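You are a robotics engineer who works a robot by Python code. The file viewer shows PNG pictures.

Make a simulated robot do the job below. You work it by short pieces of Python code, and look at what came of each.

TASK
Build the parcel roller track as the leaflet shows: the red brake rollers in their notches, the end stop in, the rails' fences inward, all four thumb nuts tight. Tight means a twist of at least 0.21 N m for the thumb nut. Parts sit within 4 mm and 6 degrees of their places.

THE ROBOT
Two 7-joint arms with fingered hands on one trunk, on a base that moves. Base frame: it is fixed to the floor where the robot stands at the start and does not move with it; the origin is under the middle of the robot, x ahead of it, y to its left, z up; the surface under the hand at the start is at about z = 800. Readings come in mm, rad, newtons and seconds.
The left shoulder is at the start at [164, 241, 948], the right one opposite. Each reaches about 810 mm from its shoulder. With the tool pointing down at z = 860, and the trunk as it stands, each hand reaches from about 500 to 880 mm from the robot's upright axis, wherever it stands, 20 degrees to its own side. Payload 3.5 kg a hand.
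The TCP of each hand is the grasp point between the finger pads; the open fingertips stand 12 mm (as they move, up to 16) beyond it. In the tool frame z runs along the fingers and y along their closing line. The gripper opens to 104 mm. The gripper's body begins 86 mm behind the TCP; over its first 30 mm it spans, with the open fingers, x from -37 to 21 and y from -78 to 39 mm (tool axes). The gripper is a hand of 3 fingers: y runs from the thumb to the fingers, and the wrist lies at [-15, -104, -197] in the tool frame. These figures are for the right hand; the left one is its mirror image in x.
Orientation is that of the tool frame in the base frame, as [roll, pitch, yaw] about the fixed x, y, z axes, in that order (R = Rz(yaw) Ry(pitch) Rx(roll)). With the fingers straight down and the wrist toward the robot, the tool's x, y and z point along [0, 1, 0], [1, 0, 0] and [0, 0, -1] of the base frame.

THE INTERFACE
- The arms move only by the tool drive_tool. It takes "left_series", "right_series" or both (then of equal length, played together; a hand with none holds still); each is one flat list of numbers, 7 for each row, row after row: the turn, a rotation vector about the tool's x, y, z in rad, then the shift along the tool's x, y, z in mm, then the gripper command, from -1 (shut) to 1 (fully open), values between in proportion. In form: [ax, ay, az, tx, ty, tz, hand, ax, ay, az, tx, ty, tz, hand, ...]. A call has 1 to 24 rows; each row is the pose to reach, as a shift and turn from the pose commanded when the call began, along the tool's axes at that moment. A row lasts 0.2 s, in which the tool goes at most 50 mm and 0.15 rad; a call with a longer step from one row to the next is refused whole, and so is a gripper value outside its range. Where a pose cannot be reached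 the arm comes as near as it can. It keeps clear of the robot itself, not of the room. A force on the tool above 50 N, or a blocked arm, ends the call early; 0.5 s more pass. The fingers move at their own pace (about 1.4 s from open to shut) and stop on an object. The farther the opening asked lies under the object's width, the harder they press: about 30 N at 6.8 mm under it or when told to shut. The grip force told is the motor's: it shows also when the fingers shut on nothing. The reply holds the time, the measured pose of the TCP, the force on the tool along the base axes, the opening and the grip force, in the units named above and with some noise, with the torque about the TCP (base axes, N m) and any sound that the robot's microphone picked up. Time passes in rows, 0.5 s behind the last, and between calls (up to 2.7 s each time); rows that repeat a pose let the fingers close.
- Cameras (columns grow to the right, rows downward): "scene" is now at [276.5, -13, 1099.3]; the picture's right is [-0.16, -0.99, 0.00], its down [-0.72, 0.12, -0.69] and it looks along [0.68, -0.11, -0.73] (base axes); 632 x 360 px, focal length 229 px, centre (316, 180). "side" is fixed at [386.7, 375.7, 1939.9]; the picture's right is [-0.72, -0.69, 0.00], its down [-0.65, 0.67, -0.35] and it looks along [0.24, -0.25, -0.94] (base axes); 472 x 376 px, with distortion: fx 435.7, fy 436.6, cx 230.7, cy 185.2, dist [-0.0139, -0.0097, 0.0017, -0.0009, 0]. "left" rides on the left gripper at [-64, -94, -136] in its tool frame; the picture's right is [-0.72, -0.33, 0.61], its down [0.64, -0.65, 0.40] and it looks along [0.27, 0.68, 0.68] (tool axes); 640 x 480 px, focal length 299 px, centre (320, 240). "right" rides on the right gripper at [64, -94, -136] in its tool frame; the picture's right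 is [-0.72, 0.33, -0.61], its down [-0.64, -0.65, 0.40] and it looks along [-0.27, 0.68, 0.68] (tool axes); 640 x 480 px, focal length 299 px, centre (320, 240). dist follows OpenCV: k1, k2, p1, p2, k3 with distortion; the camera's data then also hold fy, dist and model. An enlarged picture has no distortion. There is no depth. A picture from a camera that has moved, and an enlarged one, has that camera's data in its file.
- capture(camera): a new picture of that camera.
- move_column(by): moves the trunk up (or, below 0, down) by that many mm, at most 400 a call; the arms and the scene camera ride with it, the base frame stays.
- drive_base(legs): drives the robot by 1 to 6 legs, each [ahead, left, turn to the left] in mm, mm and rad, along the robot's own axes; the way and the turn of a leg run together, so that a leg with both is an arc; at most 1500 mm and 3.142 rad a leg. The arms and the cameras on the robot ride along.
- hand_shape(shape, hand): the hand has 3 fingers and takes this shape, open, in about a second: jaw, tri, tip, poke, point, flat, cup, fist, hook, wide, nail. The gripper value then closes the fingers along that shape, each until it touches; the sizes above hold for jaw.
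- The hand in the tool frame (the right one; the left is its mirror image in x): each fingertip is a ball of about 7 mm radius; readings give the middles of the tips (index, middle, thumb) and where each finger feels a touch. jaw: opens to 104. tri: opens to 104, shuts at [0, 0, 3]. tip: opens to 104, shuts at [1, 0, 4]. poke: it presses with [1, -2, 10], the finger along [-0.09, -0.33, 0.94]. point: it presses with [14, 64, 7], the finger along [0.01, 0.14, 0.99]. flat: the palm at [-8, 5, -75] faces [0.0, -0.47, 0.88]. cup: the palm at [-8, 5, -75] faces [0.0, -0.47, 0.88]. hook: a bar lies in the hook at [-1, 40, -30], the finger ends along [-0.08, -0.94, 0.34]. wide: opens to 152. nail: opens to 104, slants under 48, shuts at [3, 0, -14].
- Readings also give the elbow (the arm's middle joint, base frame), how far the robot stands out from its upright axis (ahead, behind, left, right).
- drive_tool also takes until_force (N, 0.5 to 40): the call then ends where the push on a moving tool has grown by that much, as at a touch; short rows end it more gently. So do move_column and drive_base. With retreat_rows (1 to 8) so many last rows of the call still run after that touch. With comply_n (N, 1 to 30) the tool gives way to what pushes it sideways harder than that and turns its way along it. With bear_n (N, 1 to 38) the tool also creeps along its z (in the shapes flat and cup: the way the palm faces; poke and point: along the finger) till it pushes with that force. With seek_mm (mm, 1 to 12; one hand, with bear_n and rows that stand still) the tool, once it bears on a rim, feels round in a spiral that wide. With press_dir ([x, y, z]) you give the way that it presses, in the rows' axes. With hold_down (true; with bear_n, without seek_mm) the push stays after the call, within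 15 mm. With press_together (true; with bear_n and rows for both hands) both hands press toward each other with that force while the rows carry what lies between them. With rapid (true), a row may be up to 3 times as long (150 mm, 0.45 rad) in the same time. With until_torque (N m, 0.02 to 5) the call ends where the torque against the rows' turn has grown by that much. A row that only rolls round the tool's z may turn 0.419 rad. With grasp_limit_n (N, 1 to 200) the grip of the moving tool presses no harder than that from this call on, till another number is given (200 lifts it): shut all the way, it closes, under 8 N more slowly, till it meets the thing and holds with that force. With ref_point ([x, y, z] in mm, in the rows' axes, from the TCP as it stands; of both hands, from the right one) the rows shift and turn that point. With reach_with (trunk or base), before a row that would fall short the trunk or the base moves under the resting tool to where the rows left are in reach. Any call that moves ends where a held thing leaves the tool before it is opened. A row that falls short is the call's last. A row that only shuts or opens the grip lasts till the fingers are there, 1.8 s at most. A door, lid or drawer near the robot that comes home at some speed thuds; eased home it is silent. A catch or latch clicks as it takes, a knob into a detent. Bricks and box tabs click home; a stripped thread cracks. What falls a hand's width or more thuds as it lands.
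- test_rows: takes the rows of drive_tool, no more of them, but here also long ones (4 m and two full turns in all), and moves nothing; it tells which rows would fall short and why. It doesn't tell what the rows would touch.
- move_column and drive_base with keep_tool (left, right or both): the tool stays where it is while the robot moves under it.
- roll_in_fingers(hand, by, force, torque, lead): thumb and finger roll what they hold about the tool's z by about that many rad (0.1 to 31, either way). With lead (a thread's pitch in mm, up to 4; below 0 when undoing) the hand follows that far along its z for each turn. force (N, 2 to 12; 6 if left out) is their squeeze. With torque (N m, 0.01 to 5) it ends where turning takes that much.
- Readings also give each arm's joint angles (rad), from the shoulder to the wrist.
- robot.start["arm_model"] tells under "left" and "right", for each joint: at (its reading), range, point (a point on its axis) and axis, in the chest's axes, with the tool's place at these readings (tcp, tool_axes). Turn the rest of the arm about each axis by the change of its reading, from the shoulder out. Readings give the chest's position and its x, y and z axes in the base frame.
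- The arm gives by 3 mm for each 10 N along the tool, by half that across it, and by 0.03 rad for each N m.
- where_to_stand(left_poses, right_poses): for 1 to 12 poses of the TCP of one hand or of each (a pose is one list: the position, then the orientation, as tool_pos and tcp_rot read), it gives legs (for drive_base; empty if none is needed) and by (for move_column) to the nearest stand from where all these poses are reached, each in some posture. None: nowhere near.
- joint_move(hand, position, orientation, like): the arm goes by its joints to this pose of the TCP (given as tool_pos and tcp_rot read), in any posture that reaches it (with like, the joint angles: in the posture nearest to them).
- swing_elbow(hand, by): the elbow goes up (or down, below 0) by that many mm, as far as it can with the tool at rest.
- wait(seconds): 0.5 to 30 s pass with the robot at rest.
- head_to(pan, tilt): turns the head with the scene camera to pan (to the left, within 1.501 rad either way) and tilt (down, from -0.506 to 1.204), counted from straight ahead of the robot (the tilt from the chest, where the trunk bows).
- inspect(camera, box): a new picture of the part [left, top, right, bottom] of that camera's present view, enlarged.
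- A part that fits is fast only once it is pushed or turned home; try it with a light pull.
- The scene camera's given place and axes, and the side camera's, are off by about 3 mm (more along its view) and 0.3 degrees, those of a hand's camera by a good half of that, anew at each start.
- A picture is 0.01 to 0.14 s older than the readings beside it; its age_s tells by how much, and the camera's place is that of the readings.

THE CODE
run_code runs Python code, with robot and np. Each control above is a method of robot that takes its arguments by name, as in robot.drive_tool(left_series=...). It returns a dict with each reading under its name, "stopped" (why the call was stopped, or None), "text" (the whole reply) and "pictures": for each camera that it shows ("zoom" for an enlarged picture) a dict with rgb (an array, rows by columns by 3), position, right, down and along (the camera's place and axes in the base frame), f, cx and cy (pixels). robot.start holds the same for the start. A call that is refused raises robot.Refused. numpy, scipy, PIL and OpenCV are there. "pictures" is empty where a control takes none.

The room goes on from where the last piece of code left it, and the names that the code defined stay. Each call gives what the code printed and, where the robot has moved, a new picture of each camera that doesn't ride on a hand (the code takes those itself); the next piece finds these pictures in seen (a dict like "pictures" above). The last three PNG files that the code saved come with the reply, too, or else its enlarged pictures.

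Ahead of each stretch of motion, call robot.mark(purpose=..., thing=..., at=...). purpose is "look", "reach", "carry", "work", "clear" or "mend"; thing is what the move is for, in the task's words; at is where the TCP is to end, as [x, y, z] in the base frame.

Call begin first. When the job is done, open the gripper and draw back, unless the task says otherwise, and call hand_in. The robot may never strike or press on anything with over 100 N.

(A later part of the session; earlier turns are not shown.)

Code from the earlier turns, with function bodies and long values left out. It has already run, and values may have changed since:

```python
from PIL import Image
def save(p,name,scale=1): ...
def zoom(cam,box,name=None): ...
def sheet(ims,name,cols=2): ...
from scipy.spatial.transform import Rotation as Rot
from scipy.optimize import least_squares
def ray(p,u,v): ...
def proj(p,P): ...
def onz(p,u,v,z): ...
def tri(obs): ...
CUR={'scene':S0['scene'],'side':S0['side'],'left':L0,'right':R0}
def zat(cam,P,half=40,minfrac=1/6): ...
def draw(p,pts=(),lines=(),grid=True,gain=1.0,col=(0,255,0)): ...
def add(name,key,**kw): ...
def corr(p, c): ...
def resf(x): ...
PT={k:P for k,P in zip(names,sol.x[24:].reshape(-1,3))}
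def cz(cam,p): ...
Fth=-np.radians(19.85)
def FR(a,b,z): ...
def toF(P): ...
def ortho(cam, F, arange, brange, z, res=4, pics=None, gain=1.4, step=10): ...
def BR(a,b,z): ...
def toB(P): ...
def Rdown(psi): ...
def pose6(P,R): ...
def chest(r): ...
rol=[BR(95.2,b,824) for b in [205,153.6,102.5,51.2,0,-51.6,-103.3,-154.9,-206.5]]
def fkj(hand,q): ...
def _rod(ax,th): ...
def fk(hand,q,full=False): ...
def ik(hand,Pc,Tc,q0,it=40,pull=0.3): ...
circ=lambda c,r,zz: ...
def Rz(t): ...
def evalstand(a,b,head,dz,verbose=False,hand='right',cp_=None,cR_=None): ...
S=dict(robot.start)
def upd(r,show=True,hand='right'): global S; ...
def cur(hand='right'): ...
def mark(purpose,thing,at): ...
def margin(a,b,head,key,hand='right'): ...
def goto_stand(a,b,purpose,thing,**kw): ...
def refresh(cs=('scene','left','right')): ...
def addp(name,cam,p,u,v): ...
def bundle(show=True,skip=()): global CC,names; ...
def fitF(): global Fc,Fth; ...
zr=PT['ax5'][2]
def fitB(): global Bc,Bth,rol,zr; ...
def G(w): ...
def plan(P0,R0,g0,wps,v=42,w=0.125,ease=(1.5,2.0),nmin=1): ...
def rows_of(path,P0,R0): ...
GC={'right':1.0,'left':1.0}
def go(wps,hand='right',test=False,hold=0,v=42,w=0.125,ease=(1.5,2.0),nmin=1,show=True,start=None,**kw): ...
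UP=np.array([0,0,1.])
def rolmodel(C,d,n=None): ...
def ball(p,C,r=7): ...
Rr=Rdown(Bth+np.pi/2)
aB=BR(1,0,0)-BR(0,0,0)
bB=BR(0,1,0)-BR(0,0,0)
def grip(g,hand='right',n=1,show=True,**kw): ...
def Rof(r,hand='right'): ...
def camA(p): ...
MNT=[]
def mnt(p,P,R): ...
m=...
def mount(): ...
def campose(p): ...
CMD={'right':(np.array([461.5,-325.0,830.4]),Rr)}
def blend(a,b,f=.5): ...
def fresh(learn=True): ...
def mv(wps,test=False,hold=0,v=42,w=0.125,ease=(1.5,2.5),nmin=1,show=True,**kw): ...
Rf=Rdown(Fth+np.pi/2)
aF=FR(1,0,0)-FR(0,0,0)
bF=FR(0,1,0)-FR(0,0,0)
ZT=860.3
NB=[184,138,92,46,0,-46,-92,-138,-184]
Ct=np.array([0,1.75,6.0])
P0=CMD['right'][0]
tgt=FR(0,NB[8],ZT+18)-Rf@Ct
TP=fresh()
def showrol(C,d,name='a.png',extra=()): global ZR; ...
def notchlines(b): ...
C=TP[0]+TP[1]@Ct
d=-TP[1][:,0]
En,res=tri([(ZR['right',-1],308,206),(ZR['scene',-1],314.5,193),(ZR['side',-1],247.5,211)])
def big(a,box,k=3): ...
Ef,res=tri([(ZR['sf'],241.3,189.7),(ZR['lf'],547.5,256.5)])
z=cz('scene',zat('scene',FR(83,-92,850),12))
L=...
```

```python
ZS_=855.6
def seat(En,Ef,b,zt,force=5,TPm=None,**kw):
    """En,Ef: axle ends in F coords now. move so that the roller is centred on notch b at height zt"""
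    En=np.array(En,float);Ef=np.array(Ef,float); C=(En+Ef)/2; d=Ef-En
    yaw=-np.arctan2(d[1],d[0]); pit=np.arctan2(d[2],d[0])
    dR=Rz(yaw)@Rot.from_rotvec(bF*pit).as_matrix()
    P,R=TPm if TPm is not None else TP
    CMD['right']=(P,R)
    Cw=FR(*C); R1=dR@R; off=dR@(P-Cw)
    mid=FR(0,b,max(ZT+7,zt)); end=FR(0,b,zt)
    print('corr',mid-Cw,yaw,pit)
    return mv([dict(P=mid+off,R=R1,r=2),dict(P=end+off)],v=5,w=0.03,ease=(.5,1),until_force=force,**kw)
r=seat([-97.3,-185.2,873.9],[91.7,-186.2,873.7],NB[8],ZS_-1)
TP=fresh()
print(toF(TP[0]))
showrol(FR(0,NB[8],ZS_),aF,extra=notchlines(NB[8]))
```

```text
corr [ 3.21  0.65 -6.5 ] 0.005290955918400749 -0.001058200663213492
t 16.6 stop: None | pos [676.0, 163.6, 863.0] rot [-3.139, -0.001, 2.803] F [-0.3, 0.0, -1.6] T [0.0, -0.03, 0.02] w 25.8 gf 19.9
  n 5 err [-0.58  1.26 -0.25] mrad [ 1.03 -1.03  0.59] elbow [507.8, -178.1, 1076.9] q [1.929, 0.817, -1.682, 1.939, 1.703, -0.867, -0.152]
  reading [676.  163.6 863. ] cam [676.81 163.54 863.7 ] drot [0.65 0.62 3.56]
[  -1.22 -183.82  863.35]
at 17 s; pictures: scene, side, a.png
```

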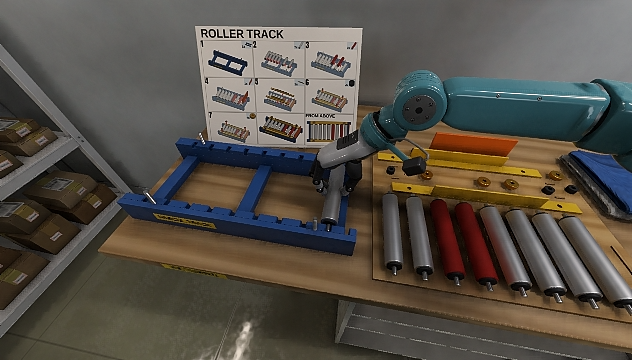

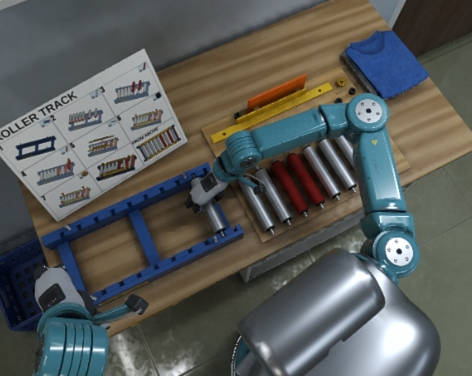

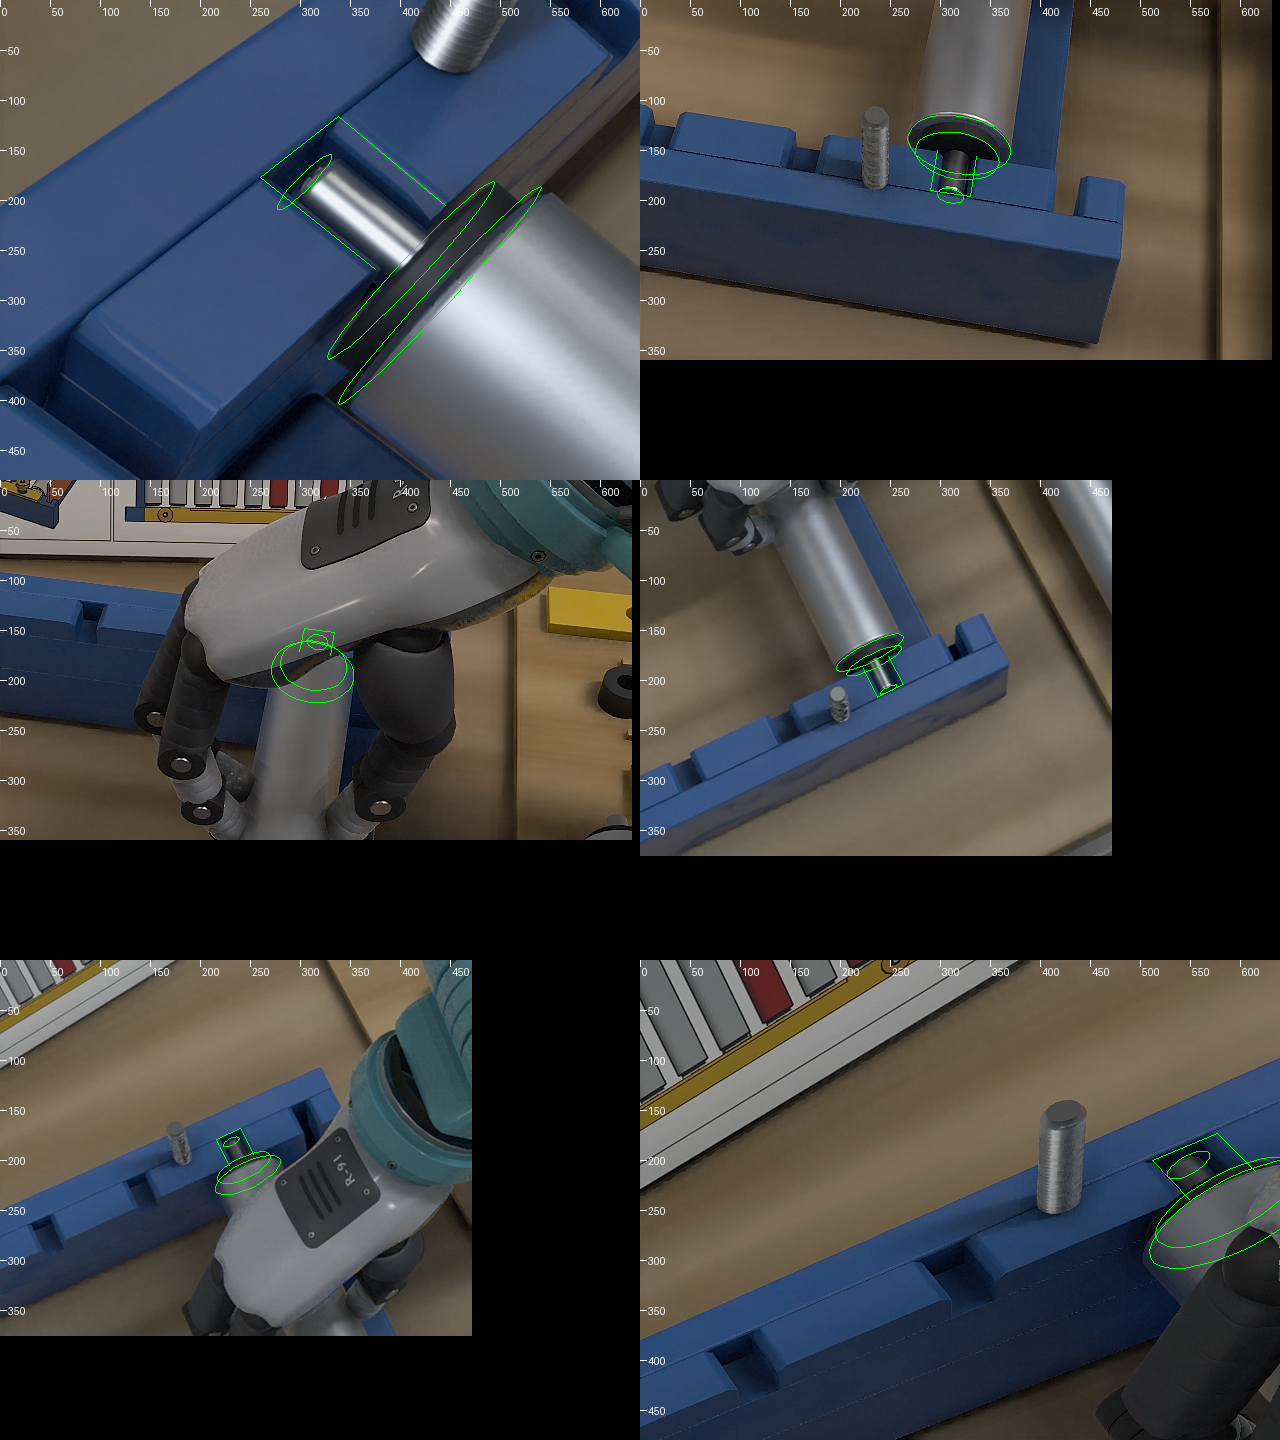

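```python
z=cz('scene',zat('scene',BR(20,-110,825),45))
z2=cz('side',zat('side',BR(20,-130,825),45))
L=sum([rolmodel(c,aB) for c in rol[4:8]],[])
sheet([big(draw(z,lines=L,gain=1.5),(0,0,632,360),2),big(draw(z2,lines=L,gain=1.5),(0,0,472,376),2)],'a.png',1)
```

```text
at 17 s; pictures: a.png
```

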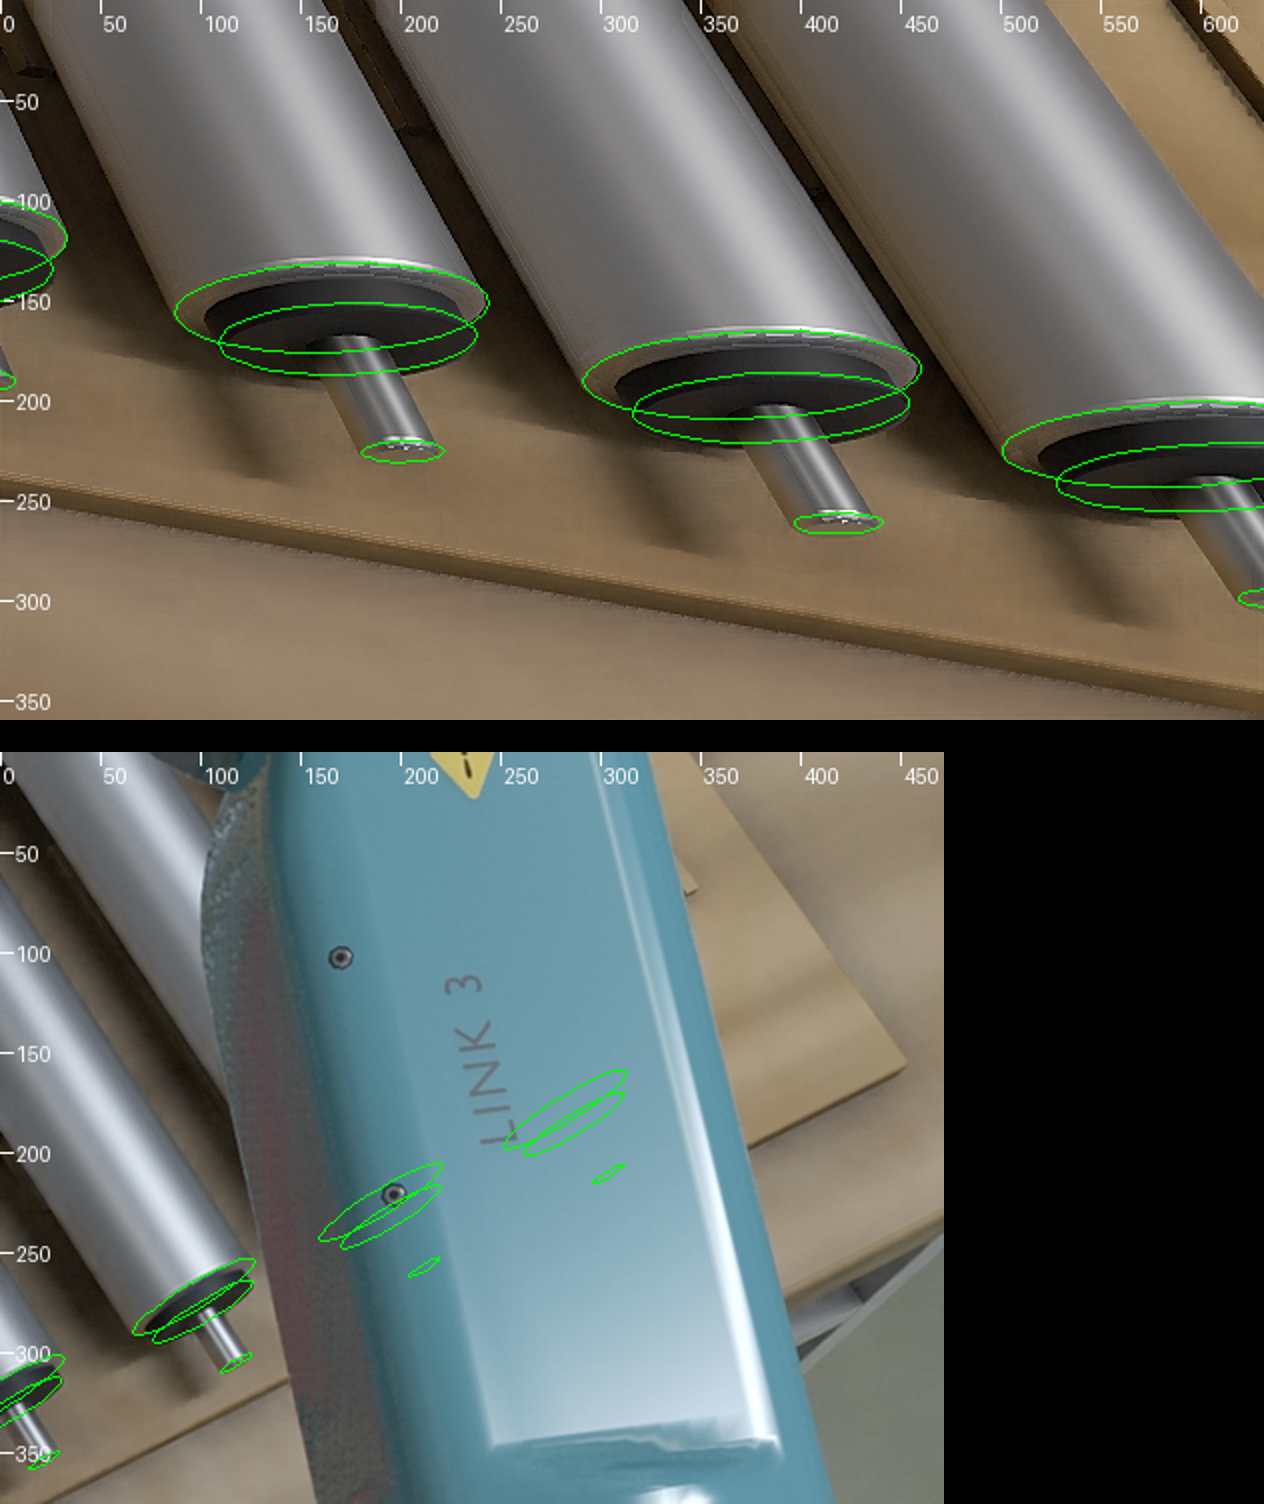

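```python
Ct=np.array([0,1.75,8.5])
def lean(R,ax,deg): return Rot.from_rotvec(ax*np.radians(deg)).as_matrix()@R
def sync(f=1.0):
    global TP
    TP=fresh(); CMD['right']=blend(CMD['right'],TP,f); return TP
def mv(wps,test=False,hold=0,v=42,w=0.125,ease=(1.5,2.5),nmin=1,show=True,post=None,**kw):
    P0,R0=CMD['right']
    path=plan(P0,R0,GC['right'],wps,v,w,ease,nmin); path+= [path[-1]]*hold
    if post is not None: path.append((path[-1][0],path[-1][1],post))
    if len(path)>24: raise Exception('too many rows %d'%len(path))
    rows=rows_of(path,P0,R0)
    t=robot.test_rows(right_series=rows)['text']
    if test or not t.startswith('every row is in reach'):
        print(len(path),'rows:',t)
        if not test: raise Exception('reach')
        return path
    r=upd(robot.drive_tool(right_series=rows,**kw),show); GC['right']=path[-1][2]
    P,R=cur()
    CMD['right']=(path[-1][0],path[-1][1]) if r['stopped'] is None and 'bear_n' not in kw and 'comply_n' not in kw else (P,R)
    if show: print('  n',len(path),'err',P-path[-1][0],'mrad',1000*Rot.from_matrix(R@path[-1][1].T).as_rotvec(),'elbow',S['right_elbow'],'q',S['right_joint angles'])
    known=('time','left_','right_','trunk','robot x','stands out','chest','head pan','right joints','left joints')
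    for line in r['text'].split('\n'):
        if line.strip() and not line.startswith(known): print('  >>',line)
    return r
def to_roller(i,name,ln=10,ztop=925,w=38):
    C=rol[i]+0.3*aB; R=lean(Rr,aB,ln); Pg=C-R@Ct
    P0=CMD['right'][0]
    mark('reach',name,Pg)
    r=mv([dict(P=[P0[0],P0[1],ztop],r=35,s=.7),dict(P=Pg+85*UP,R=R,g=G(w),r=55),dict(P=Pg+30*UP,s=.6)])
    sync(); return Pg,R
def take_roller(Pg,R,lim=20):
    r=mv([dict(P=Pg+18*UP,R=R,r=6),dict(P=Pg)],v=12,ease=(1,1.5),post=-1,grasp_limit_n=lim)
    print('  tips',S['right_fingertips'],S.get('right_touch'))
    return r['stopped'] is None and 22<S['right_grip_width']<33
def to_notch(k,name,ln=0,h=17,ztop=928):
    R=lean(Rf,aF,ln); tgt=FR(0,NB[k],ZT+h)-R@Ct; P0=CMD['right'][0]
    mark('carry',name,FR(0,NB[k],ZS_)-R@Ct)
    r=mv([dict(P=[P0[0],P0[1],ztop],r=60,s=.7),dict(P=[tgt[0],tgt[1],ztop+4],R=R,r=22),dict(P=tgt,s=.5)])
    print('  tips',S['right_fingertips'])
    sync(); refresh(('scene','left'))
    showrol(TP[0]+TP[1]@Ct,-TP[1][:,0],extra=notchlines(NB[k]))
def showrol(C,d,name='a.png',extra=()):
    o=[]; global ZR; ZR={}
    for c,s in [('right',-1),('scene',-1),('scene',1),('side',-1),('side',1),('left',1)]:
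        E=C+s*95*d
        p=cz(c,zat(c,E-3*s*d-3*UP,16)); k=2 if c in('scene','side') else 1
        u,v=proj(p,E); h,w=p['rgb'].shape[:2]
        if k==2:
            u0=int(np.clip(u-120,0,w-240)); v0=int(np.clip(v-90,0,h-180))
        else: u0=int(np.clip(u-240,0,w-480)); v0=int(np.clip(v-180,0,h-360))
        q=dict(p); q['rgb']=big(np.asarray(p['rgb']),(u0,v0,u0+480//k,v0+360//k),k); q['f']=p['f']*k; q['cx']=(p['cx']-u0)*k; q['cy']=(p['cy']-v0)*k
        ZR[c,s]=q; o.append(draw(q,pts=[E],lines=list(extra),gain=1.6,col=(255,60,60)))
        print(c,s,(proj(q,E)-.5).round(0),end=' | ')
    print('\nmodel ends',toF(C-95*d),toF(C+95*d))
    sheet(o,name,3)
def release(name,w=38):
    mark('clear',name,cur()[0]); return grip(G(w))
release('grey roller')
Pg,Rg=to_roller(7,'grey roller')
z=cz('right',zat('right',PT['ax8']+[10,10,0],40))
sheet([draw(z,lines=rolmodel(rol[7],aB)+rolmodel(rol[6],aB),gain=1.4),draw(cz('scene',zat('scene',FR(0,NB[8],856),110)),gain=1.5)],'a.png')
```

```text
t 17.8 stop: None | pos [676.0, 163.6, 863.0] rot [-3.139, -0.001, 2.803] F [-0.3, -0.1, -1.2] T [0.03, -0.03, -0.01] w 37.1 gf 0.0
  tips [[6.4, 26.0, 4.0], [-11.1, 25.5, 4.7], [0.3, -26.7, 2.8]]
t 21.7 stop: None | pos [477.2, -276.6, 862.4] rot [2.966, -0.001, 2.809] F [-0.8, 0.1, -0.8] T [-0.03, -0.03, 0.03] w 37.2 gf 0.1
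  n 17 err [ 0.    1.06 -0.52] mrad [ 1.33  0.6  -0.85] elbow [204.0, -266.1, 1044.5] q [2.021, 1.922, -1.759, 1.487, 2.328, -1.628, -1.651]
  reading [ 477.2 -276.6  862.4] cam [ 476.63 -277.02  862.03] drot [-0.62 -0.27 -1.29]
at 22 s; pictures: scene, side, a.png
```

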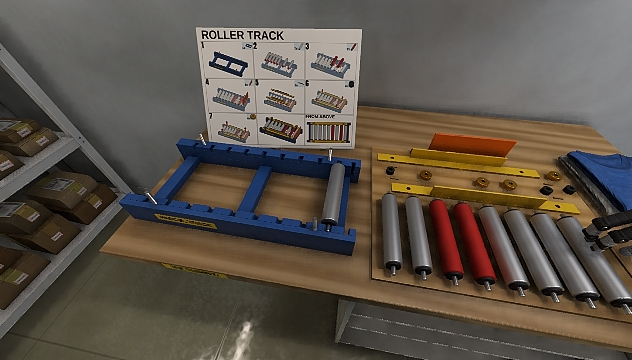

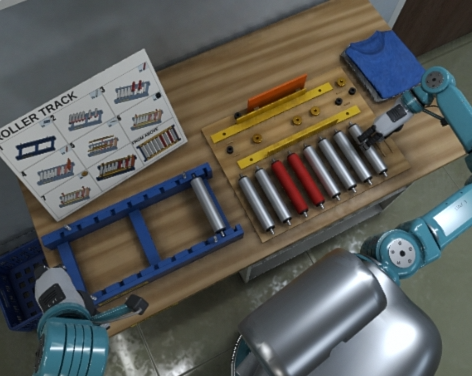

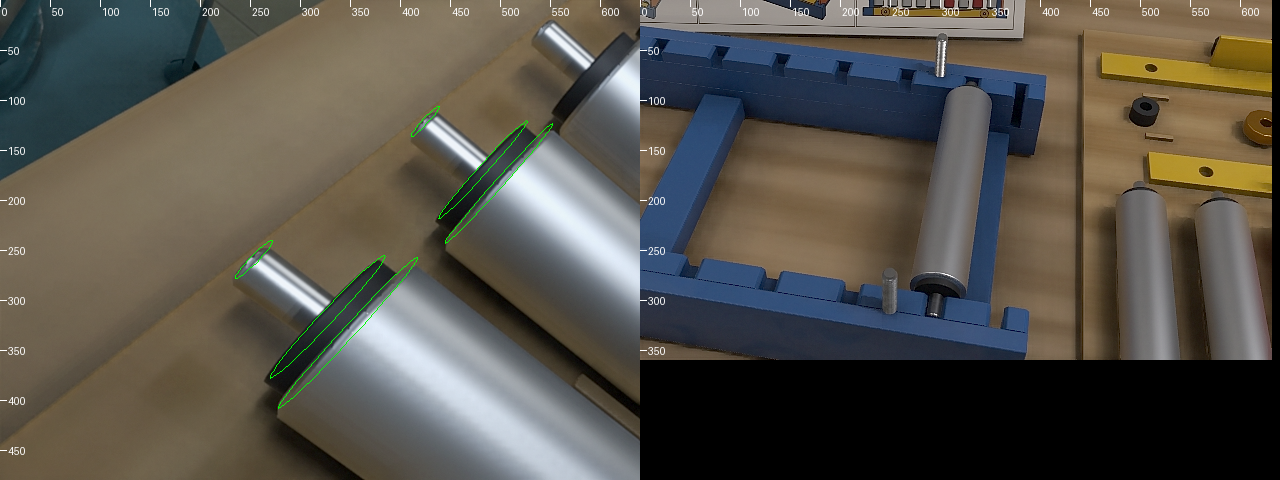

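```python
if take_roller(Pg,Rg):
    to_notch(6,'grey roller',ln=10)
```

```text
t 24.2 stop: None | pos [479.5, -277.4, 834.8] rot [2.966, 0.001, 2.806] F [0.5, 0.9, 0.9] T [-0.03, -0.01, 0.01] w 24.0 gf 19.9
  n 5 err [2.3  0.26 1.88] mrad [ 0.67 -1.29 -3.85] elbow [213.4, -267.1, 1048.8] q [2.005, 1.908, -1.847, 1.461, 2.344, -1.564, -1.73]
  tips [[5.6, 19.1, 4.8], [-11.3, 19.3, 4.1], [-0.1, -20.0, 2.7]] [[5.8, 14.2, 4.9], [-11.0, 14.7, 5.6], [-0.1, -15.7, 4.0]]
t 25.2 stop: stopped in row 4 (right hand): the held thing left the tool; the commanded pose is now the measured one | pos [478.8, -278.9, 869.1] rot [2.965, -0.004, 2.809] F [0.7, 1.1, -0.3] T [-0.01, 0.01, -0.01] w 0.7 gf 0.1
  n 20 err [-228.83 -525.41  -16.27] mrad [ 3.27  3.09 13.79] elbow [206.2, -266.7, 1046.1] q [2.002, 1.916, -1.717, 1.471, 2.335, -1.653, -1.642]
  >> stopped in row 4 (right hand): the held thing left the tool; the commanded pose is now the measured one
  tips [[6.0, 7.5, 4.1], [-11.2, 10.0, 3.6], [0.7, -11.1, 3.7]]
  reading [ 478.8 -278.9  869.1] cam [ 476.97 -280.53  870.  ] drot [ 2.94 -3.02 -1.2 ]
right -1 [240. 180.] | scene -1 [807. 180.] | scene 1 [241. 180.] | side -1 [240. 181.] | side 1 [241. 180.] | left 1 [ 7025. -1698.] | 
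model ends [-132.51 -666.19  861.79] [  57.48 -663.69  861.21]
at 25 s; pictures: scene, side, a.png
```

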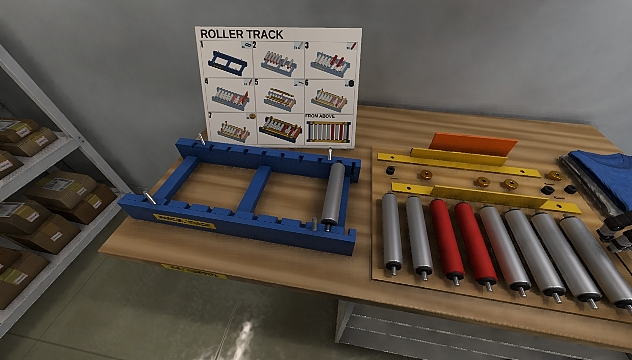

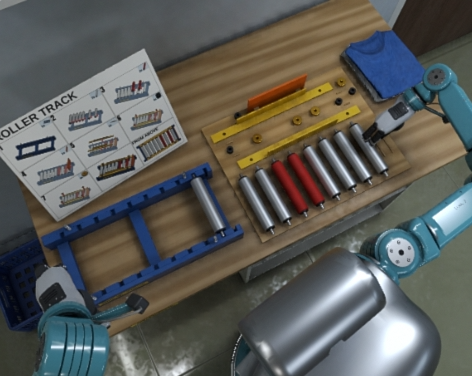

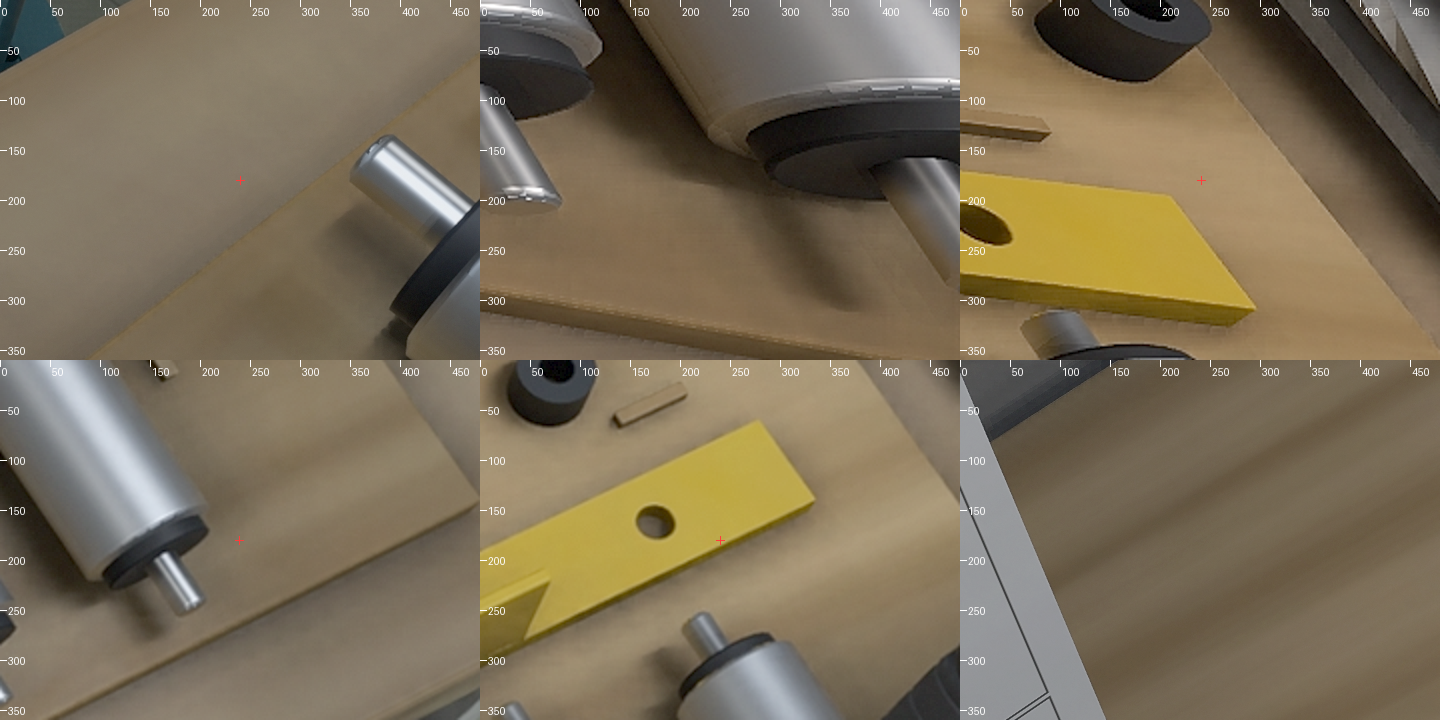

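```python
z=cz('right',zat('right',PT['ax8']+[10,10,0],40))
z2=cz('side',zat('side',rol[7],100))
z3=cz('scene',zat('scene',rol[7]+90*aB,30))
L=rolmodel(rol[7],aB)+rolmodel(rol[6],aB)
sheet([draw(z,lines=L,gain=1.4),draw(z2,lines=L,gain=1.4),draw(z3,lines=L,gain=1.4)],'a.png')
```

```text
at 25 s; pictures: a.png
```

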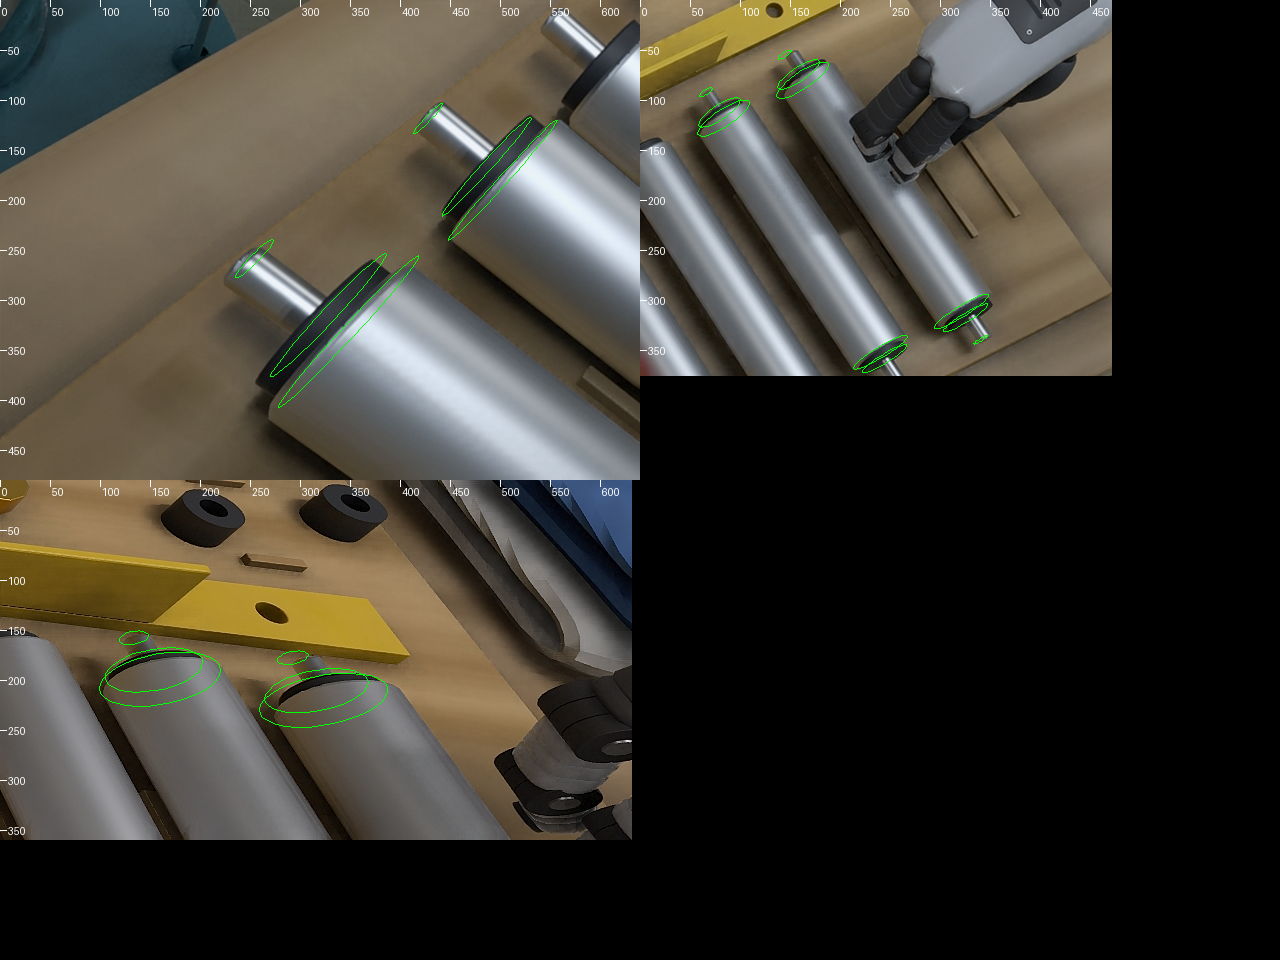

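```python
n8=toB(onz(z,241.5,267.5,zr)); n7=toB(onz(z,431.5,116.5,zr)); f8=toB(onz(z2,153,53,zr)); f7=toB(onz(z2,68,91,zr))
print(n8,n7,f8,f7,toB(rol[7]),toB(rol[6]))
dn=(n8-n7)[:2]-[0,-50.9]; df=(f8-f7)[:2]-[0,-50.9]; print(dn,df)
rol[7]=rol[7]+aB*(dn[0]+df[0])/2+bB*(dn[1]+df[1])/2
Ct=np.array([0,1.0,4.0])
sync()
Rg=lean(Rr,aB,14); Pg=rol[7]+0.3*aB-Rg@Ct
mark('mend','grey roller',Pg)
r=mv([dict(P=Pg+30*UP,R=Rg,g=G(38))],v=10,w=0.04,nmin=3)
sync()
ok=take_roller(Pg,Rg)
sync(); print(TP[1].T@(rol[7]-TP[0]))
```

```text
[  -0.31 -155.84  824.86] [  -0.05 -101.09  824.86] [ 189.14 -157.55  824.86] [ 190.44 -103.46  824.86] [  95.   -153.01  824.86] [  95.   -102.16  824.86]
[-0.26 -3.85] [-1.3  -3.18]
  reading [ 478.8 -278.9  869.1] cam [ 476.97 -280.53  870.  ] drot [ 2.94 -3.02 -1.2 ]
t 26.6 stop: None | pos [477.5, -279.8, 858.5] rot [2.901, 0.0, 2.806] F [0.1, 0.2, 0.4] T [-0.01, -0.02, 0.0] w 34.4 gf 0.1
  n 4 err [ 1.77 -0.26  0.  ] mrad [-3.55  1.23 -3.85] elbow [209.9, -269.7, 1045.1] q [2.005, 1.911, -1.784, 1.422, 2.398, -1.644, -1.714]
  reading [ 477.5 -279.8  858.5] cam [ 475.53 -277.75  859.45] drot [-0.62 -0.16  1.95]
t 28.7 stop: None | pos [475.6, -279.2, 826.2] rot [2.901, 0.0, 2.809] F [0.9, 2.0, 0.0] T [0.0, -0.02, 0.0] w 28.6 gf 20.0
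  n 5 err [-0.13  0.34 -2.3 ] mrad [-3.55  1.22 -0.85] elbow [214.1, -269.1, 1042.5] q [1.99, 1.901, -1.885, 1.405, 2.419, -1.578, -1.805]
  tips [[5.9, 22.0, 4.7], [-10.2, 22.8, 3.8], [0.0, -18.2, 1.4]] [[6.2, 17.9, 4.0], [-10.6, 18.3, 4.2], [-0.3, -13.0, 1.6]]
  reading [ 475.6 -279.2  826.2] cam [ 473.91 -278.17  827.34] drot [-1.83  1.76 -0.96]
[-0.89  0.96  2.2 ]
at 29 s; pictures: scene, side
```

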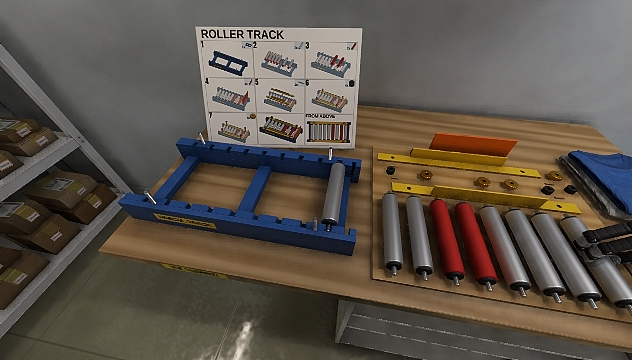

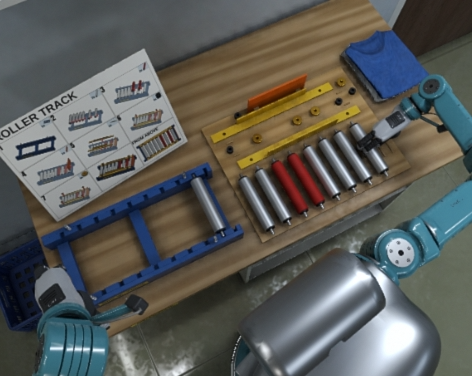

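```python
def sync(f=0.45):
    global TP
    m=fresh(); CMD['right']=blend(CMD['right'],m,f); TP=CMD['right']; return TP
Ct=np.array([-0.5,2.3,2.6])
to_notch(6,'grey roller',ln=14,ztop=922)
```

```text
t 33.3 stop: None | pos [704.9, 245.7, 883.0] rot [2.89, 0.006, 2.8] F [0.9, -0.1, -2.1] T [-0.01, 0.03, -0.01] w 27.3 gf 19.7
  n 21 err [-2.38 -1.3   3.73] mrad [ 4.8  -8.09  4.82] elbow [535.3, -143.6, 1085.5] q [1.967, 0.675, -1.775, 1.859, 1.721, -0.529, -0.12]
  tips [[7.5, 22.0, 3.9], [-10.2, 22.8, 3.8], [1.4, -18.7, 2.8]]
  reading [704.9 245.7 883. ] cam [706.02 245.27 883.56] drot [1.07 0.68 0.18]
right -1 [240. 180.] | scene -1 [241. 180.] | scene 1 [240. 181.] | side -1 [241. 180.] | side 1 [240. 181.] | left 1 [240. 180.] | 
model ends [-95.54 -93.12 878.88] [ 94.46 -92.7  879.35]
at 33 s; pictures: scene, side, a.png
```

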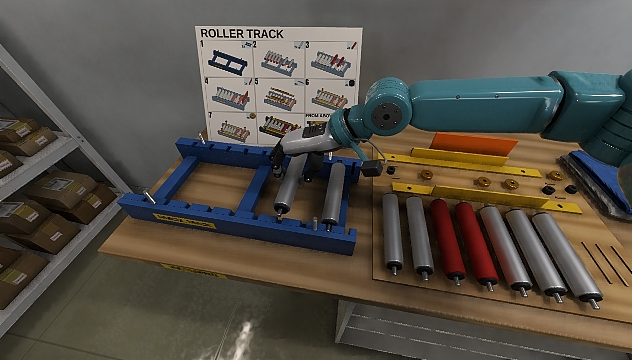

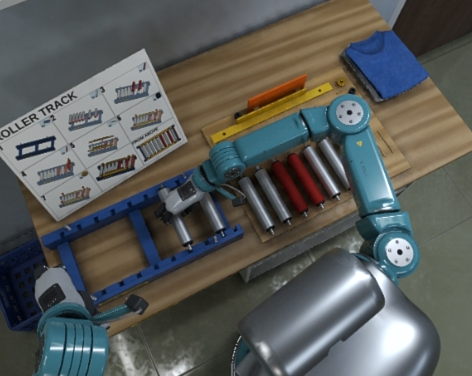

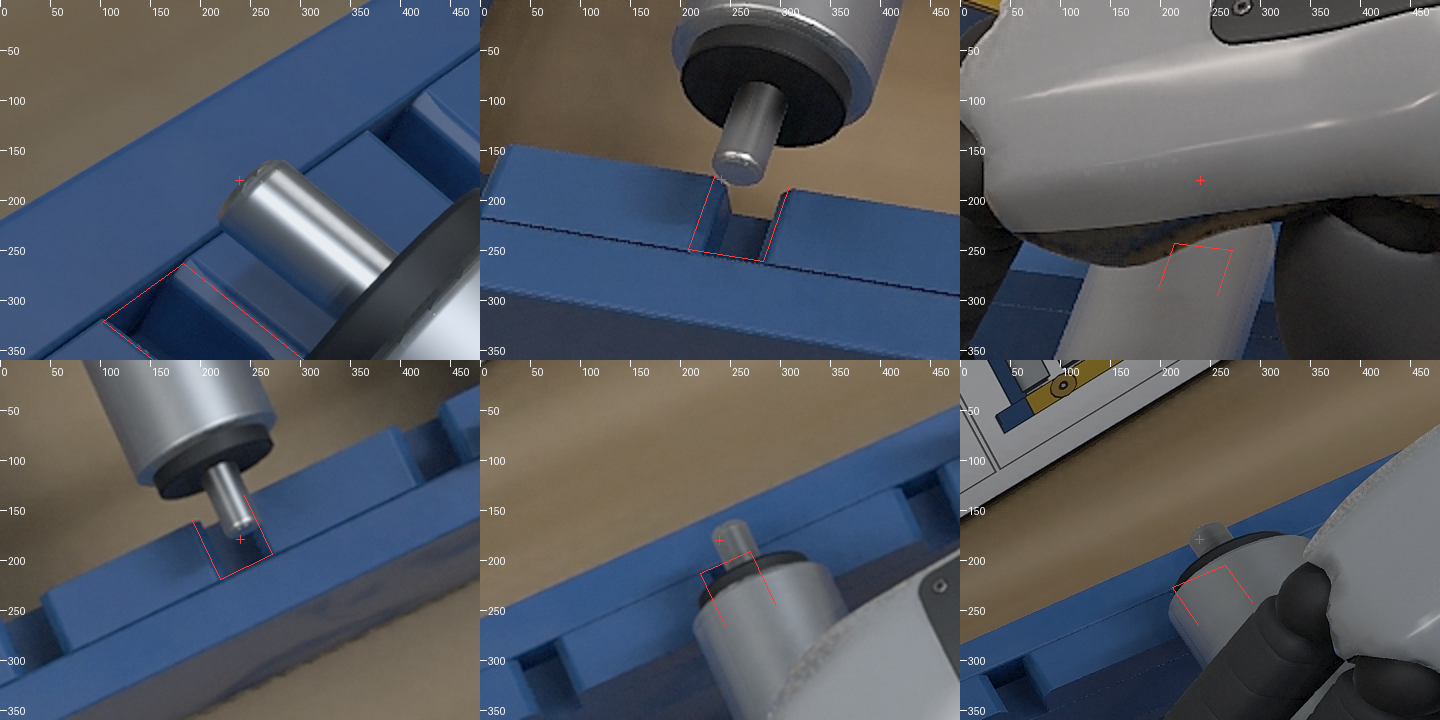

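```python
def ends(near,far,show=True):
    """fit a rod of length 189.5 to picks"""
    obs=[(ZR[c,-1],-1,u+.5,v+.5,c) for c,(u,v) in near.items()]+[(ZR[c,1],1,u+.5,v+.5,c) for c,(u,v) in far.items()]
    C0=toF(TP[0]+TP[1]@Ct); dd=-TP[1][:,0]; y0=dd@bF; p0=dd[2]
    def E(x,s): return x[:3]+s*94.75*np.array([np.sqrt(1-x[3]**2-x[4]**2),x[3],x[4]])
    def rf(x):
        r=[]
        for p,s,u,v,c in obs:
            P=FR(*E(x,s)); k=np.linalg.norm(P-p['position'])/p['f']
            r+=list((proj(p,P)-[u,v])*k/0.6)
        return np.r_[r,(x[:3]-C0)/4,(x[3]-y0)/0.02,(x[4]-p0)/0.008]
    s=least_squares(rf,np.r_[C0,y0,p0],x_scale=[1,1,1,.01,.01])
    print('ends',E(s.x,-1),E(s.x,1),'res mm',s.fun[:-5]*.6,'in tool',TP[1].T@(FR(*s.x[:3])-TP[0]))
    return E(s.x,-1),E(s.x,1)
En,Ef=ends(dict(right=(252,189),scene=(258,169),side=(242,172)),dict(side=(248,167),left=(247,172)))
def place(En,Ef,k,zt=ZS_-0.5,force=5):
    r=seat(En,Ef,NB[k],zt,force); sync()
    showrol(FR(0,NB[k],ZS_),aF,extra=notchlines(NB[k])); return r
r=place(En,Ef,6)
```

```text
ends [-93.97 -94.58 879.9 ] [ 95.53 -94.92 880.16] res mm [-0.11  0.29 -0.74 -0.04  0.29 -0.61 -0.31  0.87  0.23 -0.42] in tool [-1.82  0.74  1.27]
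corr [  0.2    2.85 -12.73] 0.0018207369937706648 0.0013544301055468566
t 34.9 stop: None | pos [707.2, 249.1, 858.8] rot [2.891, 0.007, 2.798] F [-0.6, 0.7, -0.9] T [-0.02, 0.02, -0.01] w 27.3 gf 19.4
  n 6 err [ 0.54 -0.06  2.65] mrad [ 0.66 -6.48 -1.22] elbow [537.0, -139.6, 1079.8] q [1.943, 0.658, -1.819, 1.848, 1.679, -0.475, -0.11]
  reading [707.2 249.1 858.8] cam [707.18 247.36 859.24] drot [0.78 1.29 2.07]
right -1 [240. 180.] | scene -1 [240. 180.] | scene 1 [241. 180.] | side -1 [240. 180.] | side 1 [240. 180.] | left 1 [240. 180.] | 
model ends [-95.  -92.  855.6] [ 95.  -92.  855.6]
at 35 s; pictures: scene, side, a.png
```

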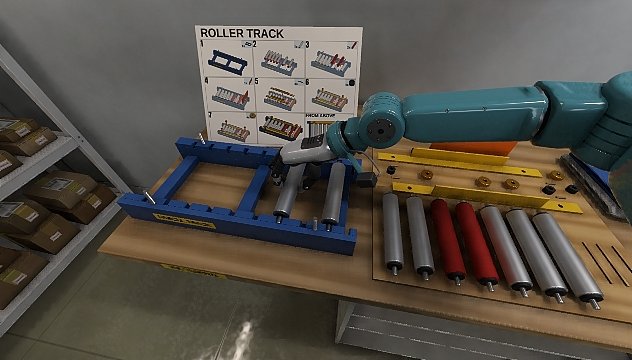

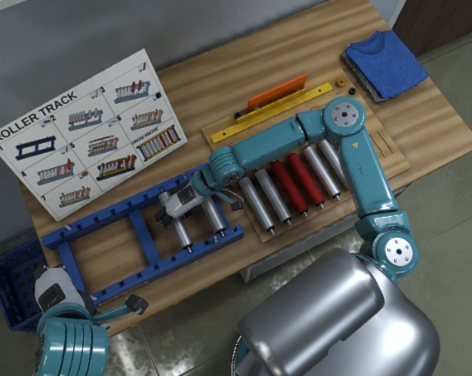

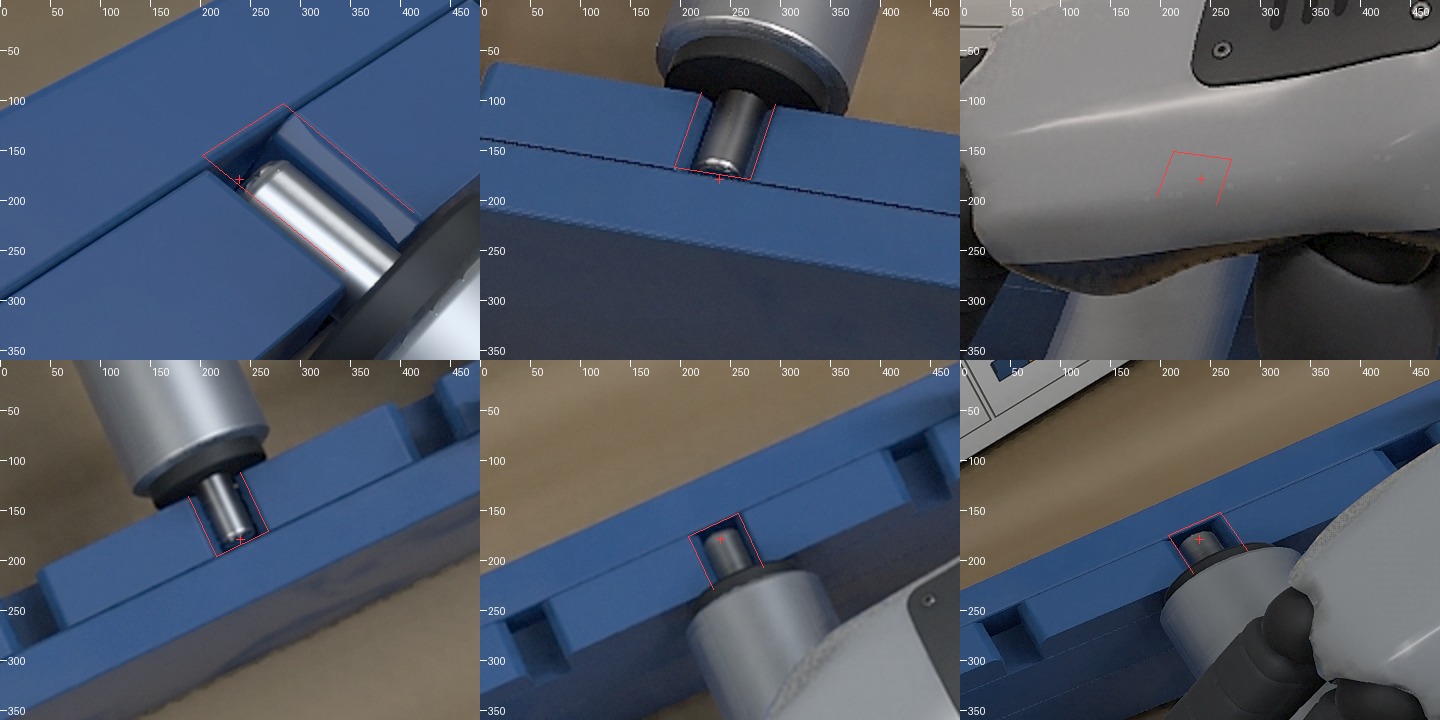

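```python
def fetch(i,name,ln=14,ctz=3.5,w=38):
    global Ct
    Ct=np.array([0,1.3,ctz])
    Pg,Rg=to_roller(i,name,ln=ln,ztop=922,w=w)
    ok=take_roller(Pg,Rg); sync()
    T=np.array(S['right_touch']) if 'right_touch' in S else None
    c=TP[1].T@(rol[i]+0.3*aB-TP[0]); print('centre in tool',c)
    tp=np.array(S['right_fingertips'])
    Ct=np.array([c[0]-0.7,((tp[0,1]+tp[1,1])/2+tp[2,1])/2-0.7,c[2]])
    return ok and S['right_grip_width']>25.3
release('grey roller')
if fetch(6,'grey roller'): to_notch(4,'grey roller',ln=14,ztop=922)
```

```text
t 36.2 stop: None | pos [707.2, 249.1, 858.8] rot [2.891, 0.007, 2.798] F [0.6, 0.6, 0.1] T [-0.01, 0.02, 0.0] w 36.2 gf 0.0
  tips [[7.5, 26.2, 3.7], [-11.9, 25.8, 4.8], [0.5, -25.6, 3.1]]
t 40.2 stop: None | pos [493.0, -228.7, 859.9] rot [2.896, 0.001, 2.806] F [0.2, 0.3, -0.9] T [-0.01, -0.01, 0.01] w 36.9 gf 0.1
  n 18 err [-1.12 -0.15  1.96] mrad [ 0.85 -1.35 -3.85] elbow [202.4, -269.5, 1044.9] q [2.0, 1.936, -1.798, 1.641, 2.4, -1.492, -1.593]
  reading [ 493.  -228.7  859.9] cam [ 492.33 -227.05  859.19] drot [0.99 1.43 2.38]
t 42.7 stop: None | pos [492.9, -228.1, 829.3] rot [2.897, 0.001, 2.806] F [-0.3, 0.3, 0.6] T [-0.01, 0.01, -0.02] w 27.0 gf 20.4
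  n 5 err [-1.22  0.45  1.36] mrad [-0.09 -1.03 -3.85] elbow [204.4, -268.6, 1038.1] q [2.014, 1.927, -1.906, 1.62, 2.4, -1.435, -1.67]
  tips [[7.4, 20.5, 4.1], [-10.7, 21.2, 3.1], [0.7, -20.8, 2.8]] [[7.2, 16.5, 4.7], [-10.5, 16.0, 4.0], [-0.1, -15.8, 2.4]]
  reading [ 492.9 -228.1  829.3] cam [ 493.52 -228.69  826.71] drot [0.79 0.44 0.49]
centre in tool [-0.4   1.36  3.55]
t 47.4 stop: None | pos [738.3, 338.7, 879.9] rot [2.902, 0.001, 2.801] F [0.0, 0.0, -1.9] T [0.01, -0.01, 0.0] w 26.9 gf 20.5
  n 21 err [-0.55  2.46 -1.01] mrad [-4.81  0.66  5.79] elbow [572.7, -52.4, 1083.4] q [1.925, 0.351, -1.742, 1.559, 1.709, -0.545, -0.068]
  tips [[7.4, 20.5, 4.1], [-10.7, 21.2, 3.1], [0.3, -19.5, 2.3]]
  reading [738.3 338.7 879.9] cam [737.16 338.47 880.61] drot [ 0.44 -2.02  0.72]
right -1 [240. 180.] | scene -1 [241. 181.] | scene 1 [241. 180.] | side -1 [241. 181.] | side 1 [241. 181.] | left 1 [240. 180.] | 
model ends [-95.83   0.56 876.93] [ 94.17   1.08 877.09]
at 47 s; pictures: scene, side, a.png
```

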